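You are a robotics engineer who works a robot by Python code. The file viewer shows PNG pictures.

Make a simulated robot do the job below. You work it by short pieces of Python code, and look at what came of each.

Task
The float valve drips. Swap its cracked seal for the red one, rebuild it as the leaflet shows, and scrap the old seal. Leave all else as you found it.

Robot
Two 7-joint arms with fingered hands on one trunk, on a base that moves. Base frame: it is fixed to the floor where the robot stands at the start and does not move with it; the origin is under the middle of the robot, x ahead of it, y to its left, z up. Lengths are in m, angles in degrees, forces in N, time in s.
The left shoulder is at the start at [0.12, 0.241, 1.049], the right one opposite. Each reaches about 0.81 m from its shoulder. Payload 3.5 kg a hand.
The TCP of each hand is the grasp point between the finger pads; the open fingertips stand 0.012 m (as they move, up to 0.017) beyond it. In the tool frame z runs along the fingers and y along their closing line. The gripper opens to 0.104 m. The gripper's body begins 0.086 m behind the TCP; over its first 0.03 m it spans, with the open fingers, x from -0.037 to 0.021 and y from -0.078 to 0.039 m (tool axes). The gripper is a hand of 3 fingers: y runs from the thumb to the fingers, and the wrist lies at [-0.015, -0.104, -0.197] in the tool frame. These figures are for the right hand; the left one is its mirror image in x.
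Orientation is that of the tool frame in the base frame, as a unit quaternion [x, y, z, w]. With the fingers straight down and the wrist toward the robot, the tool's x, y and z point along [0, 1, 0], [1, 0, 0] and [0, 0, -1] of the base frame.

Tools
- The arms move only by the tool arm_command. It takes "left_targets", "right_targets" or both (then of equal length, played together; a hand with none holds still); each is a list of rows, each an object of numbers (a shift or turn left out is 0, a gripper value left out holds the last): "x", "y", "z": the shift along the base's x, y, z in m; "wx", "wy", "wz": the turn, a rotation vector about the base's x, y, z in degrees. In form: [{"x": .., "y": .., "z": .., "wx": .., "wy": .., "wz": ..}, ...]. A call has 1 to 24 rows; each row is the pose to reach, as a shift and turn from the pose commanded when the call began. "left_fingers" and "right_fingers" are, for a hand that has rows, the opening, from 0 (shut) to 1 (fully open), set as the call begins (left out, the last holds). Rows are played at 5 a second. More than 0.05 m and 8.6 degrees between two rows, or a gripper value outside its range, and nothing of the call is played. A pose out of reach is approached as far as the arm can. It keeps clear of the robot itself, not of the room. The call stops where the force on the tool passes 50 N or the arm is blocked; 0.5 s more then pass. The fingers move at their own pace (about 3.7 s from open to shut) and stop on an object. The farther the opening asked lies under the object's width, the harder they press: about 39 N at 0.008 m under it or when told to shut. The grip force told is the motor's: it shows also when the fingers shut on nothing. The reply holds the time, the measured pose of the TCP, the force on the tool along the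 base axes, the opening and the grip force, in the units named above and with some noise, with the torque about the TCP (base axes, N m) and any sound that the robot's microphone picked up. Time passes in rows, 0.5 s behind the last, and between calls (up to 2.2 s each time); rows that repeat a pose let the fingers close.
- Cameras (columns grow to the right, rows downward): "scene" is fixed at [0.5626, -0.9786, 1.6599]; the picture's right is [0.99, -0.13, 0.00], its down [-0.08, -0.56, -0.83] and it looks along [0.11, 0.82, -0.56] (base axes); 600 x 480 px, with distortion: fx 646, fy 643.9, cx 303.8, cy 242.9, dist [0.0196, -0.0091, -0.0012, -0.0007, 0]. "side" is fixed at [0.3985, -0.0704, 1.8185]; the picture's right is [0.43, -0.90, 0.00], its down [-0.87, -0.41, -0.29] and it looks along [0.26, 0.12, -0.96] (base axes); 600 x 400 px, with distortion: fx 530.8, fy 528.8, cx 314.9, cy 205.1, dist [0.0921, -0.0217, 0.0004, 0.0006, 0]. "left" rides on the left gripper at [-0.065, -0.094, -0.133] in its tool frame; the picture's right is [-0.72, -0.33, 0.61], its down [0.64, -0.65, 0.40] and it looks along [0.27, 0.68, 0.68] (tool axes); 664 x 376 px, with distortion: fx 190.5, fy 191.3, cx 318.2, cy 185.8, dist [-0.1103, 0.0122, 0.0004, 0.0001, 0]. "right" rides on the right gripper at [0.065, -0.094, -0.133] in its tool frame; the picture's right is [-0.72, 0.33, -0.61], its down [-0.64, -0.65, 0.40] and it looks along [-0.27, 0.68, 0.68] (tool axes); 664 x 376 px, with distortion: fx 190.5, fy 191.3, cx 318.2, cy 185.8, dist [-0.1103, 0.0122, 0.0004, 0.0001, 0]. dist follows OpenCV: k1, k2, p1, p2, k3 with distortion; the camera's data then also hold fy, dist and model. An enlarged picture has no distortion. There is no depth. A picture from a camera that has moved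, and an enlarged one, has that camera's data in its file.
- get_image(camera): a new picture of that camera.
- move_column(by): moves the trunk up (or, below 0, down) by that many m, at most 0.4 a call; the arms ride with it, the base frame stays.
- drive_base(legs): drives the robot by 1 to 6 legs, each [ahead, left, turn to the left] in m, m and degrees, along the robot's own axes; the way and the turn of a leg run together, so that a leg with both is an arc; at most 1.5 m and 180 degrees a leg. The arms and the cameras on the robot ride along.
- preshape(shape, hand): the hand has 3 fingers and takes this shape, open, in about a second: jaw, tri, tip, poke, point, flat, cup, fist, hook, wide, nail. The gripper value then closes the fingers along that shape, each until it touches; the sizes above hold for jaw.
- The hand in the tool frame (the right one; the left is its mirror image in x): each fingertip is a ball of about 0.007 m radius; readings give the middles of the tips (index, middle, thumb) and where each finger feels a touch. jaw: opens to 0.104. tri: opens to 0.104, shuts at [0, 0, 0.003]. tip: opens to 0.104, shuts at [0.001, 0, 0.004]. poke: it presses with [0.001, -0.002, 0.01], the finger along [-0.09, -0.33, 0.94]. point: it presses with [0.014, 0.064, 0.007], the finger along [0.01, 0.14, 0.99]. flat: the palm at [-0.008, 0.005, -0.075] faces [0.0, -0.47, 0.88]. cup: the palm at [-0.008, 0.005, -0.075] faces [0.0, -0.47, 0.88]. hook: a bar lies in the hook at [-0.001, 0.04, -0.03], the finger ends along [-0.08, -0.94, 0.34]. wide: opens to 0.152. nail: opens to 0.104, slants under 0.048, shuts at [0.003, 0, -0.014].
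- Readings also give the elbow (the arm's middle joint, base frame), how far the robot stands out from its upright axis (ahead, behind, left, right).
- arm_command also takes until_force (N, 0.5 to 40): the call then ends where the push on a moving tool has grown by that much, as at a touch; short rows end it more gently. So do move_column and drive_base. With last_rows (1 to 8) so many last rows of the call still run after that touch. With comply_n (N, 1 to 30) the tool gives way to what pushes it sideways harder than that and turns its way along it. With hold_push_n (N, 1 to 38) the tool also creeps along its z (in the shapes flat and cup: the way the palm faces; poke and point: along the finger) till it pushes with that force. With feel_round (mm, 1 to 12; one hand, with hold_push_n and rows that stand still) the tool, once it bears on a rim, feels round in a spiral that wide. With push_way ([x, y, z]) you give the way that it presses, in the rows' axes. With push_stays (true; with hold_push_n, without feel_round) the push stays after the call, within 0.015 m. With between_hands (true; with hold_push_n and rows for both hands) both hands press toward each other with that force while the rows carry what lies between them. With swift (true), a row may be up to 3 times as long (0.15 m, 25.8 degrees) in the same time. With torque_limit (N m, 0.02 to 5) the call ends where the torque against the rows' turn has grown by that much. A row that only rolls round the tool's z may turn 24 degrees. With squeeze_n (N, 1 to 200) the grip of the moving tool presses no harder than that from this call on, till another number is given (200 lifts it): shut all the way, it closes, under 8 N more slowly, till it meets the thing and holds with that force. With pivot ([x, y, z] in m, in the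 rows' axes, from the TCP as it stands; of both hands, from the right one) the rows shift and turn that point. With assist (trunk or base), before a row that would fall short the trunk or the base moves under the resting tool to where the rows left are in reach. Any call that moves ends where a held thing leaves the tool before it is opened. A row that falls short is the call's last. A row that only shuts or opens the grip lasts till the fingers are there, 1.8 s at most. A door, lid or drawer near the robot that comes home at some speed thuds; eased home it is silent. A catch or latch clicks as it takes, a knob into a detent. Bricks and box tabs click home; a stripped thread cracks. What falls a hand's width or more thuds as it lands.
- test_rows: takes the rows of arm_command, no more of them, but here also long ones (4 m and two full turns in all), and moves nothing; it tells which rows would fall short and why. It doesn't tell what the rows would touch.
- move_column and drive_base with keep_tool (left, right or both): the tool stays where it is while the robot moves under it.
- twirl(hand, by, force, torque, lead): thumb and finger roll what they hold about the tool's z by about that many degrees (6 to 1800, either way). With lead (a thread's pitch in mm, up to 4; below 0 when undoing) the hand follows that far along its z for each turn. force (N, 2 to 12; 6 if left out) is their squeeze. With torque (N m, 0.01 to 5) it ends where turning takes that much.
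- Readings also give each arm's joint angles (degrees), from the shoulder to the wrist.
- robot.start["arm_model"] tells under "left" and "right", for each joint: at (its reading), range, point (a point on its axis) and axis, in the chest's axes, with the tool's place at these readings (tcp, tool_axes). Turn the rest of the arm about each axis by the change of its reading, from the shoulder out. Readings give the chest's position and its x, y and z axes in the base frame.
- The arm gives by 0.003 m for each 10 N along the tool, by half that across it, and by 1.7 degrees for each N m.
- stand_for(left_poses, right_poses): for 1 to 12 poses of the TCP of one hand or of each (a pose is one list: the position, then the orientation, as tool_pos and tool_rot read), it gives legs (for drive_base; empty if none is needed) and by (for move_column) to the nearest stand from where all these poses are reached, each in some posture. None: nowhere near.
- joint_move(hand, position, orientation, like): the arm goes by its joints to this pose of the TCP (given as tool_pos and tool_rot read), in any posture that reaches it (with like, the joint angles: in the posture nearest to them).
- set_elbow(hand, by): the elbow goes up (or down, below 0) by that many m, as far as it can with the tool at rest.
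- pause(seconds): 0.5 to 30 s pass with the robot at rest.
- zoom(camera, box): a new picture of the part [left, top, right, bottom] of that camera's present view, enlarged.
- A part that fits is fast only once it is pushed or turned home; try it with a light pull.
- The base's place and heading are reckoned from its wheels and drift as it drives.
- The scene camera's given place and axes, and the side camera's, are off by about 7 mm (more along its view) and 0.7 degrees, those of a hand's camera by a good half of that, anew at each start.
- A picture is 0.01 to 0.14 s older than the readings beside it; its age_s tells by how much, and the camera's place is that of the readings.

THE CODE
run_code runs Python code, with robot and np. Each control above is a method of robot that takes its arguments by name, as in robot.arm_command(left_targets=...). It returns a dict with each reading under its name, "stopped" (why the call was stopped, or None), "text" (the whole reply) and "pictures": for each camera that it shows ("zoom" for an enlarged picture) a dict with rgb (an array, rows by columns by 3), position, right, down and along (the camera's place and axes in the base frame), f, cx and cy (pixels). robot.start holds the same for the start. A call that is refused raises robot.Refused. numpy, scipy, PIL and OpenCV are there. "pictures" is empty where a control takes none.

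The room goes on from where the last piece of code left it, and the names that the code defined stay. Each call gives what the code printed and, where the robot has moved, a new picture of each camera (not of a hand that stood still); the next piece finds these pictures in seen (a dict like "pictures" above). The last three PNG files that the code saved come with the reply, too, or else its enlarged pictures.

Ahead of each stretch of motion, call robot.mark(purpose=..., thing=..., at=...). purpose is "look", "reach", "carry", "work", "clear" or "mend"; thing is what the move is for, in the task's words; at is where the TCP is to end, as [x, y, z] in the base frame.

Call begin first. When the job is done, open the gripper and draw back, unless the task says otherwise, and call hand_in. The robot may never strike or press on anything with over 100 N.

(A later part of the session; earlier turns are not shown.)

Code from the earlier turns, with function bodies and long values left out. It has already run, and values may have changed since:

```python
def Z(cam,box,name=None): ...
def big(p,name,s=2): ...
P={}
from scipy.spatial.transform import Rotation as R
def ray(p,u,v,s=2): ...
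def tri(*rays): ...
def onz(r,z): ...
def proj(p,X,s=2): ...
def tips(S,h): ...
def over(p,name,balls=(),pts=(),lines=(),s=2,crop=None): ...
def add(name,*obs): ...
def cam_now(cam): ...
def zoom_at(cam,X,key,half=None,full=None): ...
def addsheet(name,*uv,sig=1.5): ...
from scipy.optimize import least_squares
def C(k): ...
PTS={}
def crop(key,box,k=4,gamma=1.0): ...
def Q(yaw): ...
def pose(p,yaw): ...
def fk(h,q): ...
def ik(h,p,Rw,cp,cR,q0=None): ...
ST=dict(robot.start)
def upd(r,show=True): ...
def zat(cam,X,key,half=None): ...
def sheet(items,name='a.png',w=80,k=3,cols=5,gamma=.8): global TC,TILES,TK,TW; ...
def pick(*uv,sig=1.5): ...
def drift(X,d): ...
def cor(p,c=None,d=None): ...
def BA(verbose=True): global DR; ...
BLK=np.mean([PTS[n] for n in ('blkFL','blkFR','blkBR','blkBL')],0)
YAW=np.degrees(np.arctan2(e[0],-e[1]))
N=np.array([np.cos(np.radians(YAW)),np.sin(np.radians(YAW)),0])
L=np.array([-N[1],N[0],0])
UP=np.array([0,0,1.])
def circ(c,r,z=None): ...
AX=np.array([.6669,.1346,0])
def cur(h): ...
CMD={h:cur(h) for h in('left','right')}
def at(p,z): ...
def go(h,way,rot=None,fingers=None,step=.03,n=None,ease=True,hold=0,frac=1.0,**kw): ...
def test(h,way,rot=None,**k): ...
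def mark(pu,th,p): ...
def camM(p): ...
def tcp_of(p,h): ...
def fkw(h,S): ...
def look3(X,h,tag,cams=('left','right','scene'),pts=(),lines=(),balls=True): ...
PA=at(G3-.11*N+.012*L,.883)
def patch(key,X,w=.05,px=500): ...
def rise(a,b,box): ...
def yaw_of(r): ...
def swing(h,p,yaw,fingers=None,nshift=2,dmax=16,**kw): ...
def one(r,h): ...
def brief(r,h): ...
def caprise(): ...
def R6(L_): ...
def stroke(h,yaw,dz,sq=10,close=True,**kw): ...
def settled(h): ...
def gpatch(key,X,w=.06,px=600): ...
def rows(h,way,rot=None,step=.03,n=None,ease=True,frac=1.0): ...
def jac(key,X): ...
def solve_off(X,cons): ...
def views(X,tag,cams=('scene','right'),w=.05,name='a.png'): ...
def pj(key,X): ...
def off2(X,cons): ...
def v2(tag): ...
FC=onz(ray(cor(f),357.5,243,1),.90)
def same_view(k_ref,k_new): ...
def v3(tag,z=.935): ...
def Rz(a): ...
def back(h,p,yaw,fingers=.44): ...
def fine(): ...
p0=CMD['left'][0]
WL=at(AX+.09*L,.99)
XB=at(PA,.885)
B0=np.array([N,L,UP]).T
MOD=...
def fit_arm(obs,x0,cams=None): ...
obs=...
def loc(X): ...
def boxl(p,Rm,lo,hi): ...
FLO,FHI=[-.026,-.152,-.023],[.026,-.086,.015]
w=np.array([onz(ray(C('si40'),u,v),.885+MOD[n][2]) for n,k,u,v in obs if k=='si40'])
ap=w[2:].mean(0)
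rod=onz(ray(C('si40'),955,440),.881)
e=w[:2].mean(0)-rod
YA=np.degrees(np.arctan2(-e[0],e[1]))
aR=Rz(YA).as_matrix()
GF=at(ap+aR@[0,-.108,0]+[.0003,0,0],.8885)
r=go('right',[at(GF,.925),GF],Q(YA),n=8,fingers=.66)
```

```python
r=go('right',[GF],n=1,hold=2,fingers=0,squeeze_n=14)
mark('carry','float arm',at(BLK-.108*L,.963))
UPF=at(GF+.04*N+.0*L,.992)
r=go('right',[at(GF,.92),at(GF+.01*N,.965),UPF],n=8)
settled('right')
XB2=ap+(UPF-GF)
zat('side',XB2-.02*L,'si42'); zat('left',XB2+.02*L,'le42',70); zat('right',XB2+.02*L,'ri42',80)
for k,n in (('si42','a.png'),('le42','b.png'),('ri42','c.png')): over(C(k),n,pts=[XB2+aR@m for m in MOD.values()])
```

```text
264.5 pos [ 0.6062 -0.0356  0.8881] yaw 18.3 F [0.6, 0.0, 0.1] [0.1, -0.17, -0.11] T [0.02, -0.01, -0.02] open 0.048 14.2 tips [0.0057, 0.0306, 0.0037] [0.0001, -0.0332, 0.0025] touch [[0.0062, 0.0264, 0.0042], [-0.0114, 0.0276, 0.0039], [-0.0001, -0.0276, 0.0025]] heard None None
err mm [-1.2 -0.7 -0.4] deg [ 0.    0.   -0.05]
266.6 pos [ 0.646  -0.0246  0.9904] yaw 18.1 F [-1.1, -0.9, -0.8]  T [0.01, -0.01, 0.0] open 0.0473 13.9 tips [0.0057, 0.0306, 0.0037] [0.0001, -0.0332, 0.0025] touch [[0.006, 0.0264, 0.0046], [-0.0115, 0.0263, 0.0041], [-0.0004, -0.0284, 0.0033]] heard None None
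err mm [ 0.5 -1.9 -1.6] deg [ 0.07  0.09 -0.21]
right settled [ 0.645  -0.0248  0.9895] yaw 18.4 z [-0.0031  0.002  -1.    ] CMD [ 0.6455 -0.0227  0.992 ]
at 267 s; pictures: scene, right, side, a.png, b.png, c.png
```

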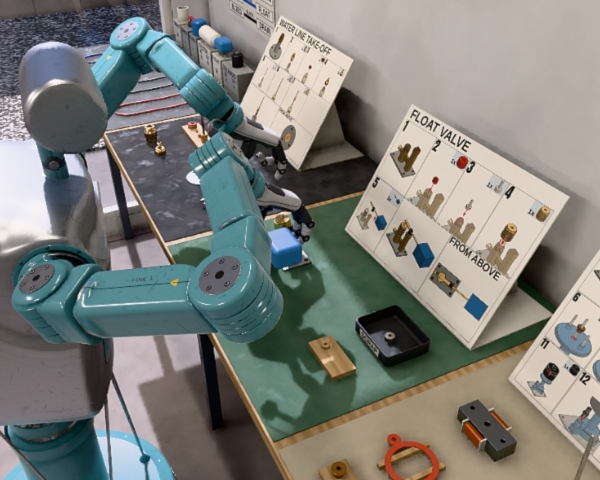

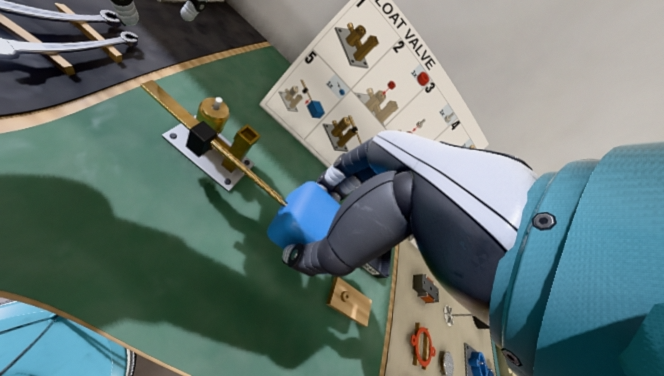

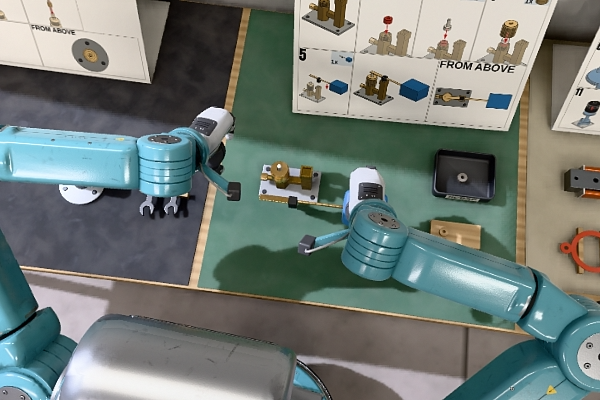

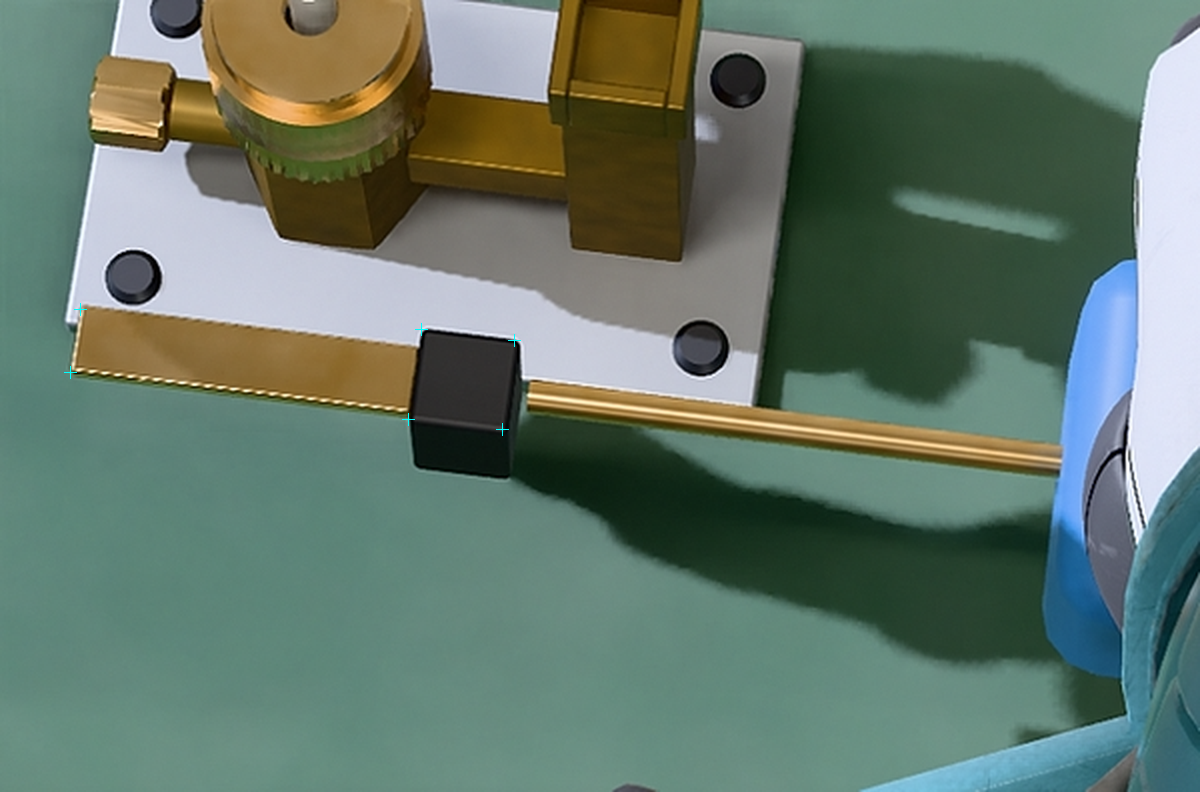

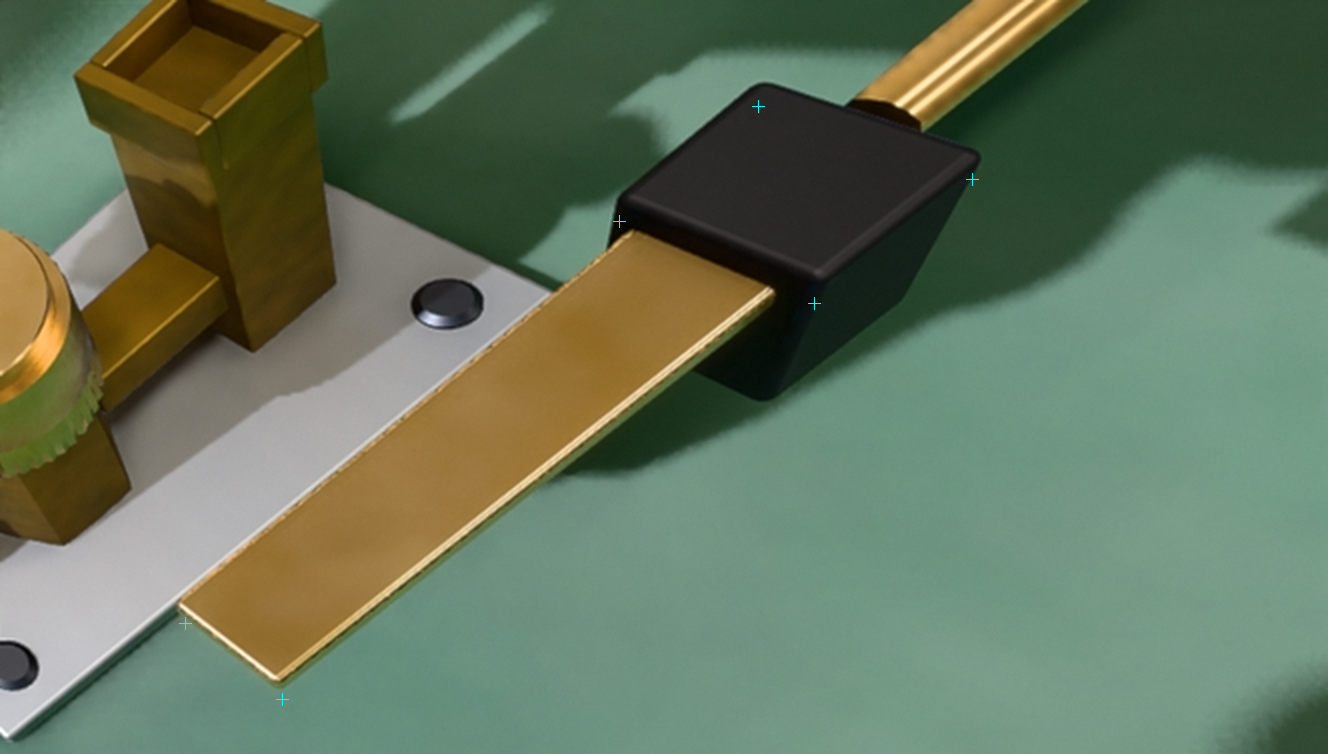

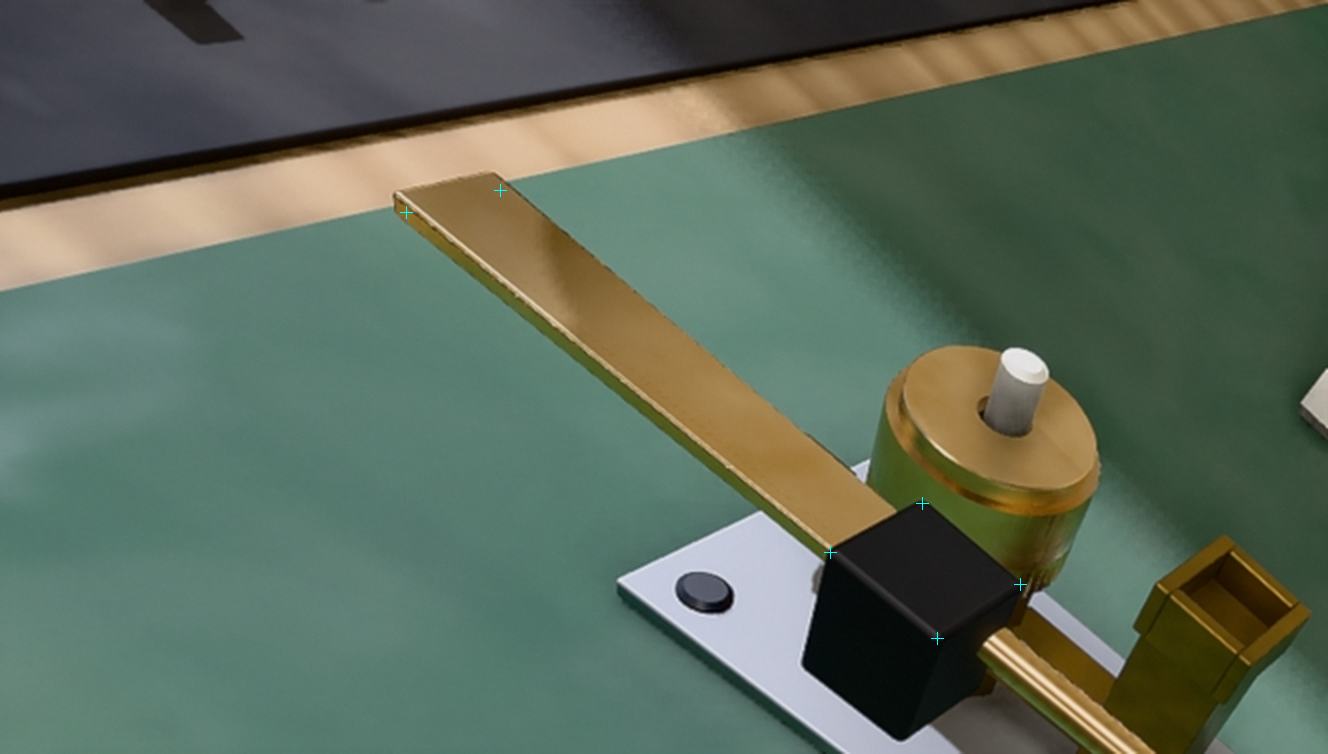

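```python
HF=at(BLK-.1077*L+[.0003,0,0],.9738)
r=go('right',[at(HF-.012*N,.988),HF],Q(YAW),n=9,hold=1)
settled('right')
RIM={'rimFL':BLK+B0@[-.0102,.0102,-.0154],'rimFR':BLK+B0@[-.0102,-.0102,-.0154],'rimBR':BLK+B0@[.0102,-.0102,-.0154],'rimBL':BLK+B0@[.0102,.0102,-.0154]}
def vf(tag,z):
    X=at(BLK+.012*L,.955)
    zat('side',X-.025*L,'si'+tag); zat('left',X,'le'+tag); zat('right',X,'ri'+tag)
    for k,n in (('si','a.png'),('le','b.png'),('ri','c.png')):
        over(C(k+tag),n,pts=[at(BLK,z)+B0@m for m in MOD.values()]+list(RIM.values()))
        print(k,{a:tuple(int(round(t)) for t in proj(C(k+tag),b)) for a,b in list(RIM.items())+[(a,at(BLK,z)+B0@m) for a,m in MOD.items()]})
vf('43',.971)
```

```text
268.7 pos [ 0.7145 -0.0148  0.9734] yaw 17.7 F [-0.7, -0.8, -1.0]  T [0.04, 0.01, -0.02] open 0.0473 14.1 tips [0.0057, 0.0306, 0.0037] [0.0001, -0.0332, 0.0025] touch [[0.0059, 0.0258, 0.0047], [-0.0115, 0.0259, 0.0042], [0.0, -0.0281, 0.003]] heard None None
err mm [-0.3 -1.  -0.4] deg [ 0.39  0.14 -0.11]
right settled [ 0.7137 -0.0162  0.9714] yaw 17.7 z [-0.0034  0.0072 -1.    ] CMD [ 0.7148 -0.0138  0.9738]
si {'rimFL': (443, 470), 'rimFR': (578, 487), 'rimBR': (596, 360), 'rimBL': (461, 343), 'blkFL': (465, 386), 'blkFR': (555, 397), 'blkBR': (567, 313), 'blkBL': (477, 302), 'tipF': (140, 341), 'tipB': (149, 281)}
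le {'rimFL': (732, 508), 'rimFR': (918, 342), 'rimBR': (714, 262), 'rimBL': (546, 418), 'blkFL': (688, 286), 'blkFR': (819, 164), 'blkBR': (676, 117), 'blkBL': (554, 233), 'tipF': (236, 702), 'tipB': (164, 650)}
ri {'rimFL': (629, 570), 'rimFR': (861, 743), 'rimBR': (1037, 611), 'rimBL': (832, 449), 'blkFL': (750, 371), 'blkFR': (916, 503), 'blkBR': (1044, 419), 'blkBL': (892, 293), 'tipF': (92, -154), 'tipB': (237, -188)}
at 269 s; pictures: scene, right, side, a.png, b.png, c.png
```

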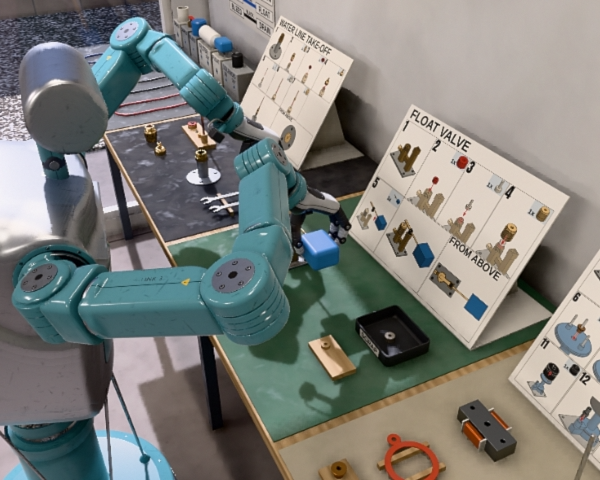

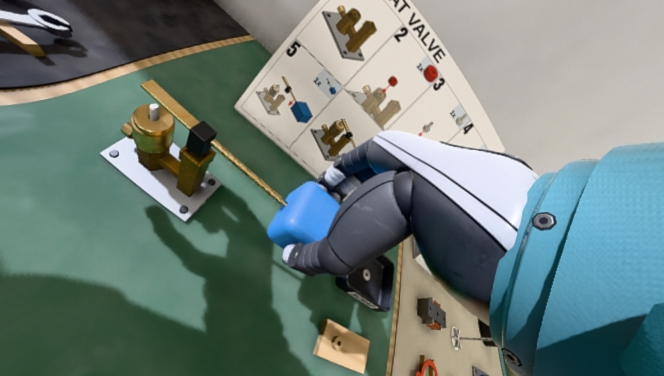

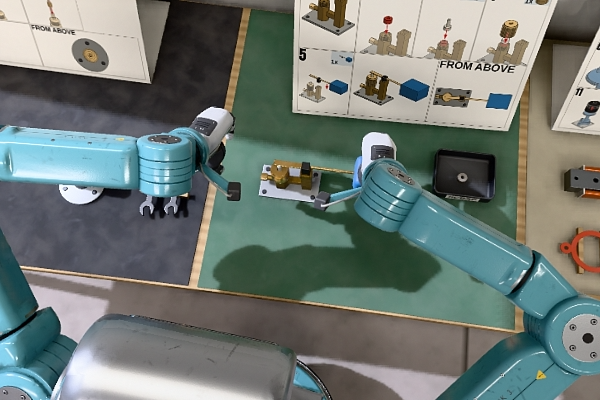

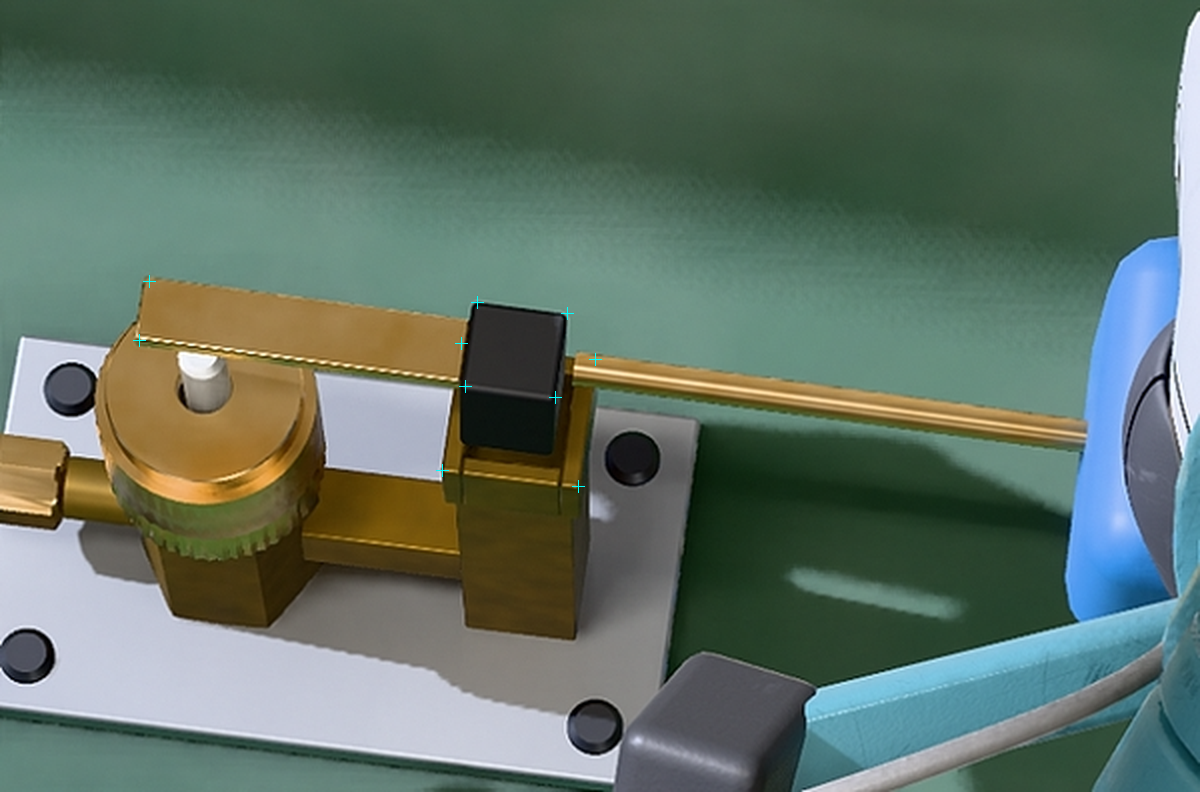

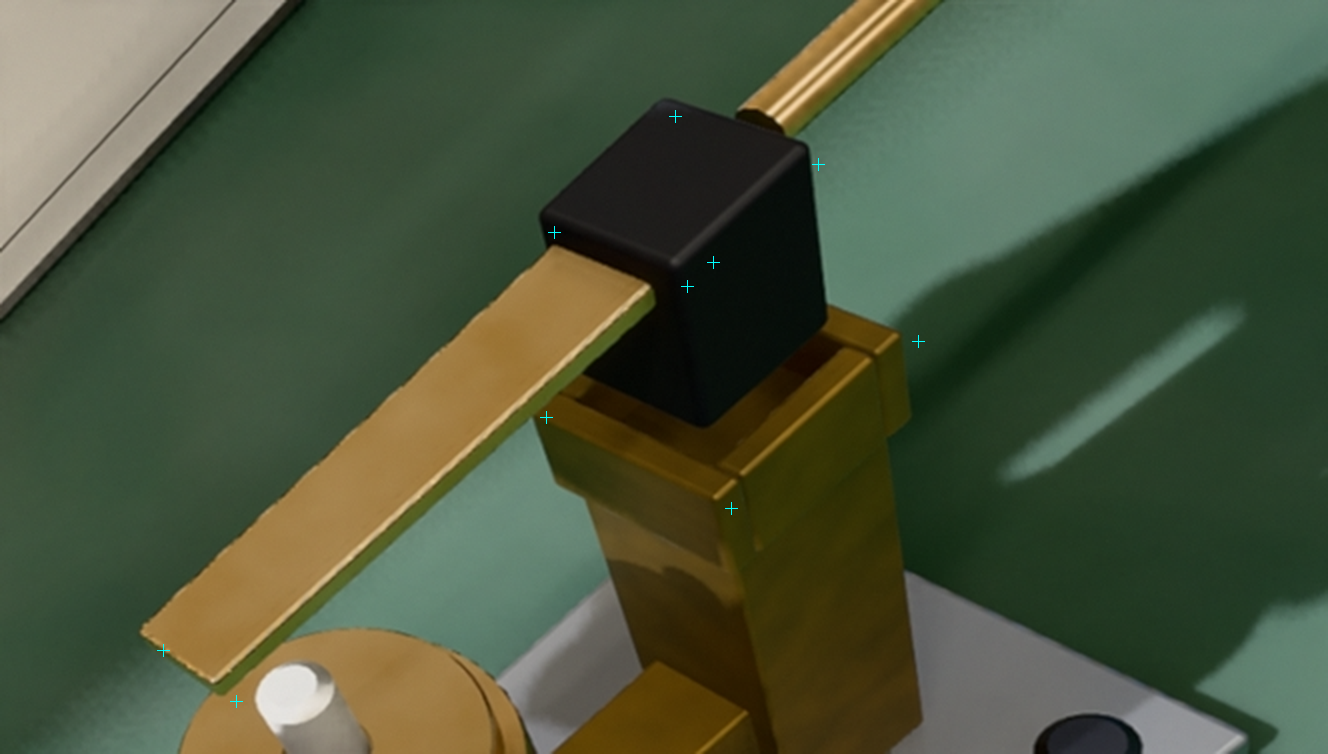

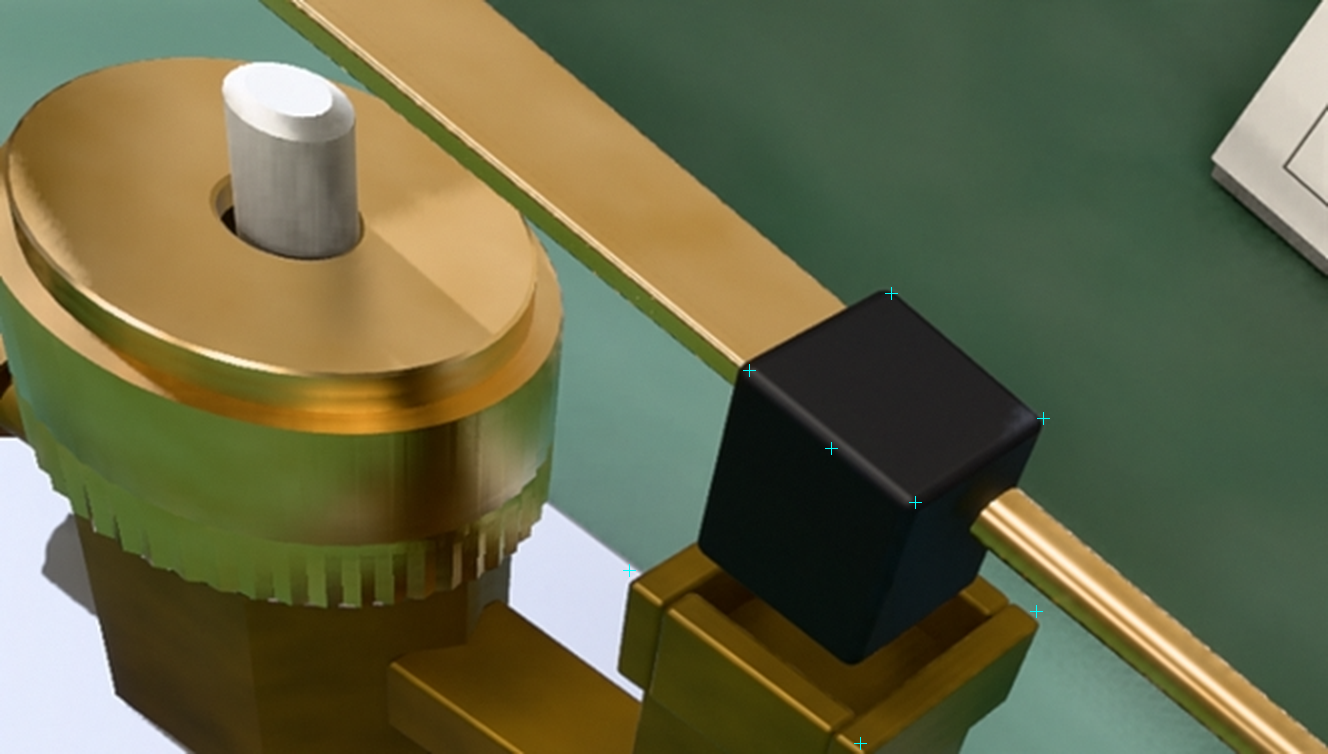

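```python
o=solve_off(at(BLK,.97),[('si43',(1,0),-2),('si43',(0,1),0),('le43',(1,0),4),('le43',(0,1),-11),('ri43',(1,0),-6),('ri43',(0,1),-13)])
d=np.array([-o[0],-o[1],0]); assert np.linalg.norm(d)<.0015
rw=R6([np.r_[d+[0,0,-dz],0,0,0] for dz in (.001,.0025,.004,.0055,.007,.0085)])
r=upd(robot.arm_command(right_targets=rw,until_force=2.5),False); brief(r,'right')
CMD['right']=(at(HF+d,cur('right')[0][2]+.0005 if r['stopped'] else HF[2]-.0085),CMD['right'][1])
settled('right'); vf('44',.9635)
```

```text
offset mm [-0.8787 -0.1198  2.1035] resid [-0.1051  0.2821  0.1395  0.2148  0.2735 -0.2271]
270.3 pos [ 0.7145 -0.0158  0.9624] yaw 17.7 F [0.2, 0.0, 0.3]  T [0.02, 0.01, -0.02] open 0.0473 13.9 tips [0.0057, 0.0306, 0.0037] [0.0001, -0.0332, 0.0025] touch [[0.0053, 0.0257, 0.0043], [-0.0115, 0.0263, 0.0043], [-0.0004, -0.0283, 0.0028]] heard None None
right settled [ 0.7142 -0.0157  0.9616] yaw 17.7 z [-0.0023  0.0063 -1.    ] CMD [ 0.7157 -0.0136  0.9653]
si {'rimFL': (443, 470), 'rimFR': (578, 487), 'rimBR': (596, 360), 'rimBL': (461, 343), 'blkFL': (466, 405), 'blkFR': (556, 415), 'blkBR': (568, 332), 'blkBL': (479, 321), 'tipF': (143, 359), 'tipB': (153, 300)}
le {'rimFL': (733, 508), 'rimFR': (920, 341), 'rimBR': (715, 262), 'rimBL': (547, 417), 'blkFL': (701, 338), 'blkFR': (829, 221), 'blkBR': (690, 172), 'blkBL': (571, 283), 'tipF': (261, 738), 'tipB': (190, 687)}
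ri {'rimFL': (625, 584), 'rimFR': (865, 766), 'rimBR': (1045, 634), 'rimBL': (834, 464), 'blkFL': (739, 437), 'blkFR': (905, 569), 'blkBR': (1033, 486), 'blkBL': (881, 360), 'tipF': (79, -92), 'tipB': (225, -125)}
at 270 s; pictures: scene, right, side, a.png, b.png, c.png
```

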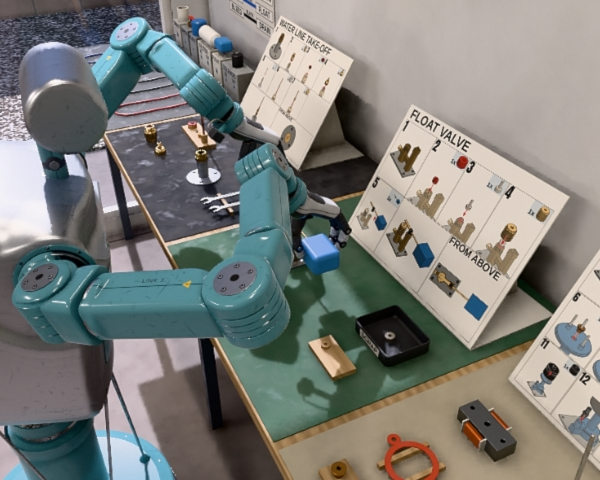

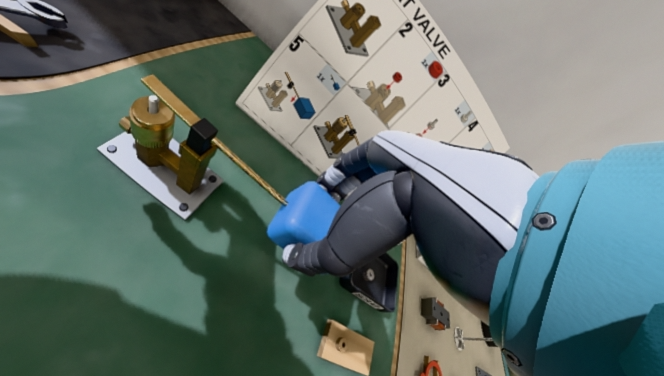

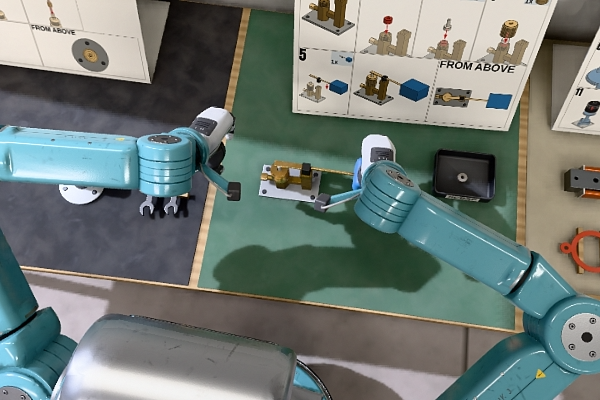

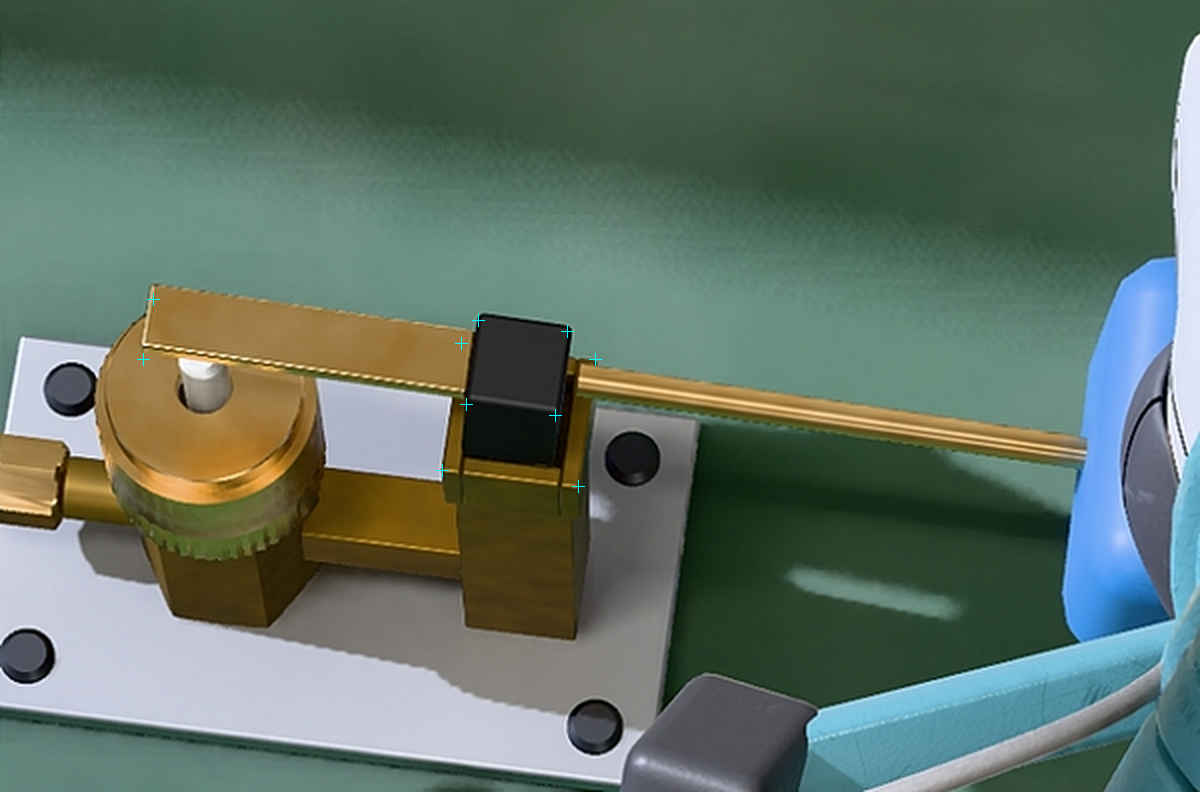

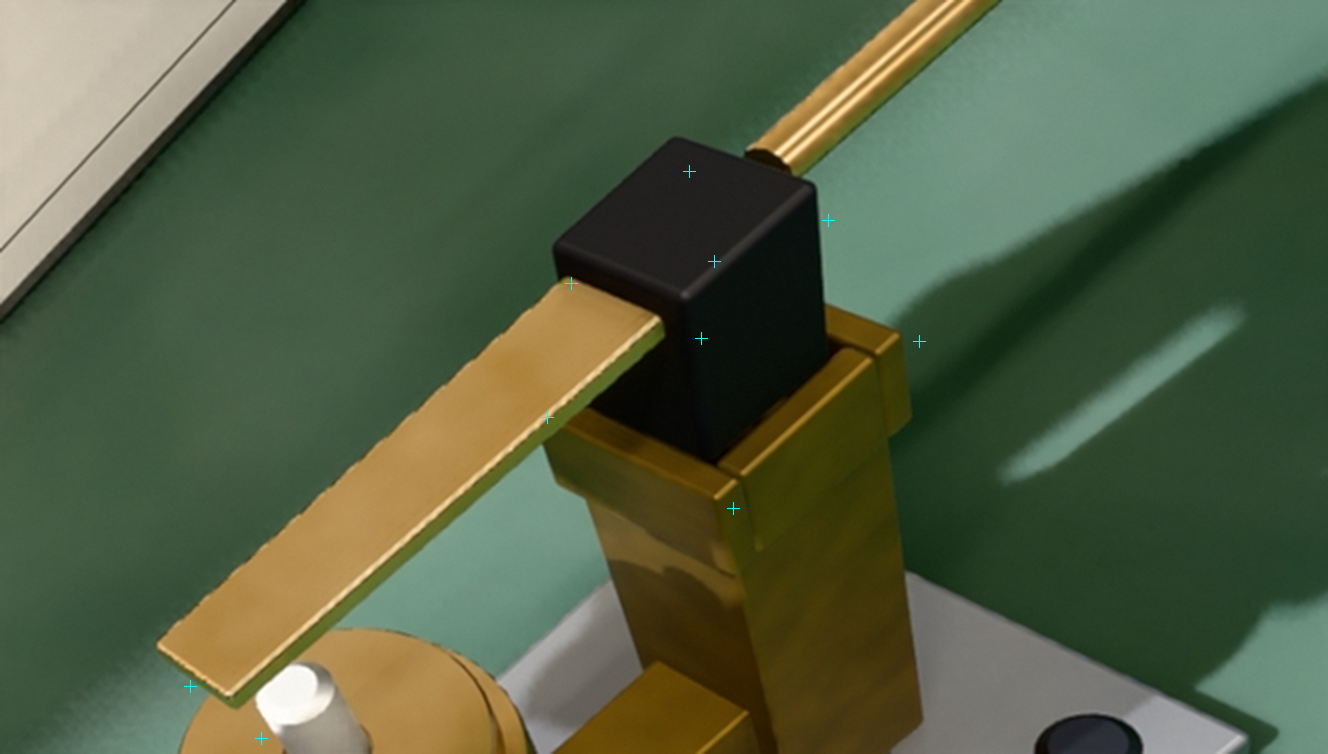

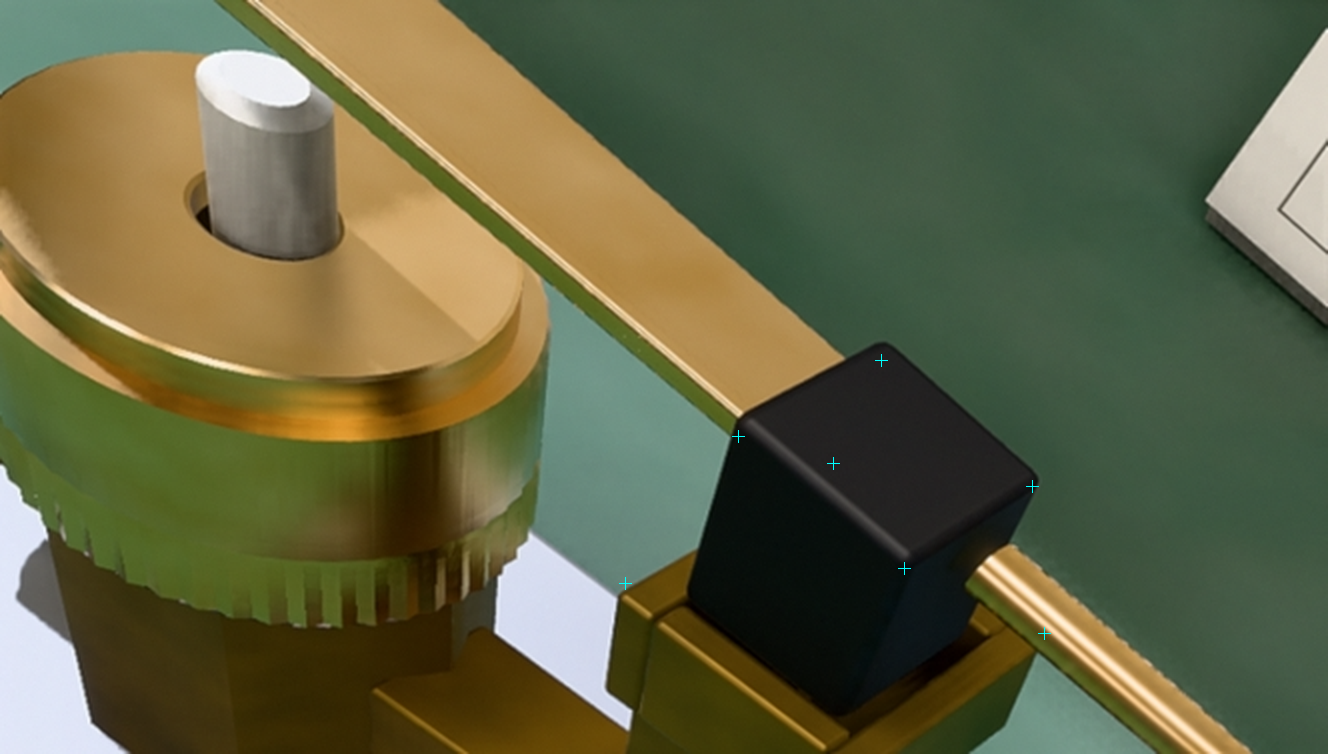

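```python
print(CMD)
vf('45',0.967)
print(settled('right'))
```

```text
{'left': (array([0.6394, 0.2203, 0.99  ]), Rotation.from_matrix(array([[-0.221 ,  0.9753,  0.    ],
                            [ 0.9753,  0.221 ,  0.    ],
                            [ 0.    ,  0.    , -1.    ]]))), 'right': (array([ 0.7157, -0.0136,  0.9653]), Rotation.from_matrix(array([[-0.3052,  0.9523,  0.    ],
                            [ 0.9523,  0.3052,  0.    ],
                            [ 0.    ,  0.    , -1.    ]])))}
si {'rimFL': (443, 470), 'rimFR': (578, 487), 'rimBR': (596, 360), 'rimBL': (461, 343), 'blkFL': (466, 396), 'blkFR': (556, 407), 'blkBR': (567, 323), 'blkBL': (478, 312), 'tipF': (142, 351), 'tipB': (151, 291)}
le {'rimFL': (733, 508), 'rimFR': (920, 341), 'rimBR': (715, 262), 'rimBL': (547, 417), 'blkFL': (696, 314), 'blkFR': (825, 195), 'blkBR': (684, 146), 'blkBL': (564, 260), 'tipF': (250, 721), 'tipB': (178, 670)}
ri {'rimFL': (625, 584), 'rimFR': (865, 766), 'rimBR': (1045, 634), 'rimBL': (834, 464), 'blkFL': (745, 405), 'blkFR': (914, 541), 'blkBR': (1044, 458), 'blkBL': (889, 329), 'tipF': (72, -137), 'tipB': (221, -168)}
right settled [ 0.7142 -0.0157  0.9616] yaw 17.7 z [-0.0023  0.0063 -1.    ] CMD [ 0.7157 -0.0136  0.9653]
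(array([ 0.7142, -0.0157,  0.9616]), Rotation.from_matrix(array([[-0.3045,  0.9525, -0.0023],
                            [ 0.9525,  0.3045,  0.0063],
                            [ 0.0067, -0.0003, -1.    ]])))
at 270 s; pictures: a.png, b.png, c.png
```

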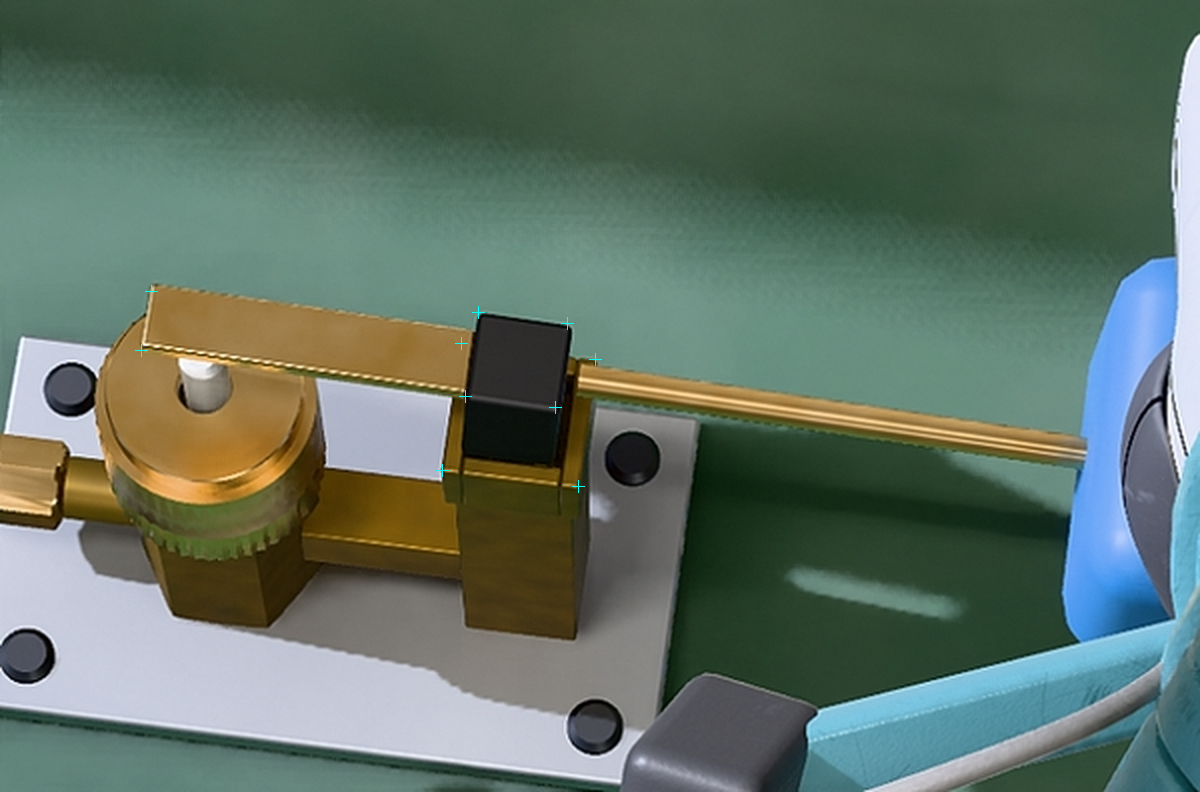

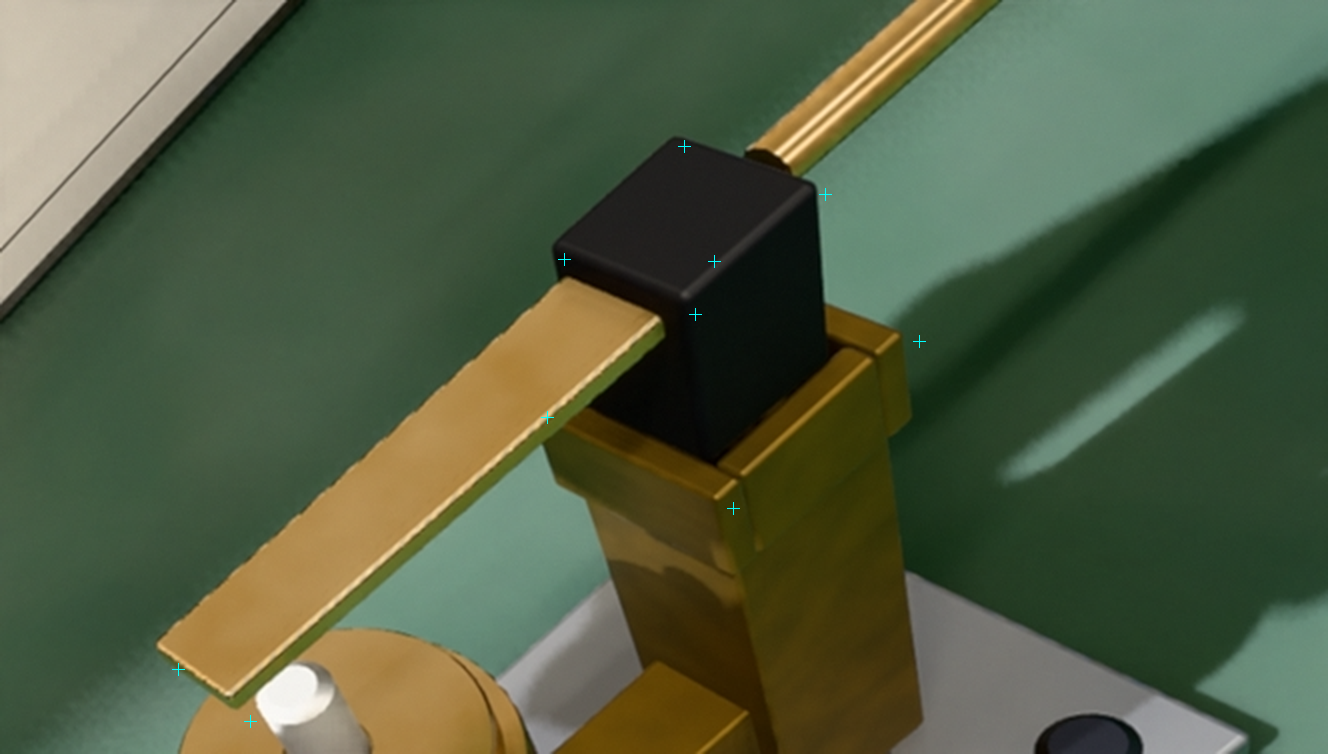

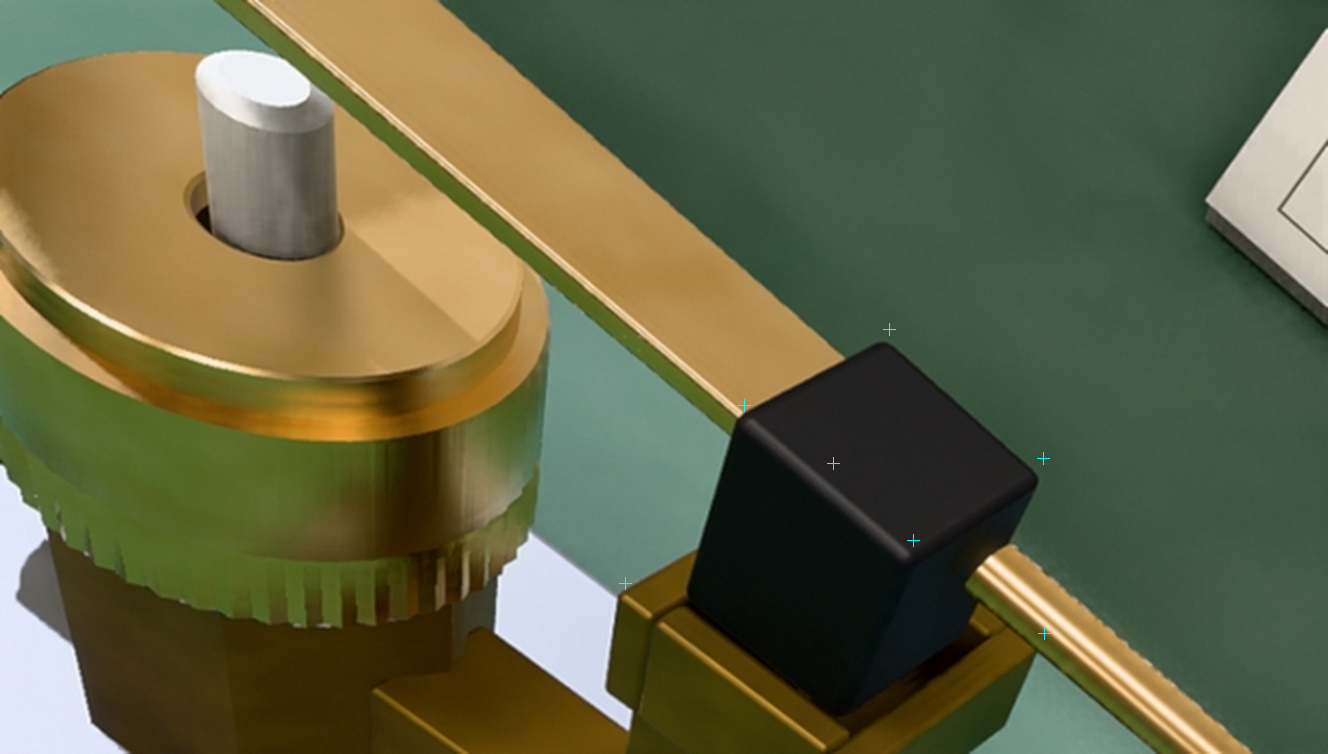

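```python
from PIL import Image
def gam(key,name,box=None,g=.5,s=2):
    im=P[key]['rgb'].astype(float)/255
    im=(im**g*255).astype(np.uint8)
    I=Image.fromarray(im)
    if box: I=I.crop(box)
    I=I.resize((int(I.width*s),int(I.height*s)),Image.BICUBIC); I.save(name)
gam('le45','a.png',(500,100,960,560),s=2.4)
gam('ri45','b.png',(580,320,1080,754),s=2.4)
gam('si45','c.png',(420,290,620,530),s=4.5)
```

```text
at 270 s; pictures: a.png, b.png, c.png
```

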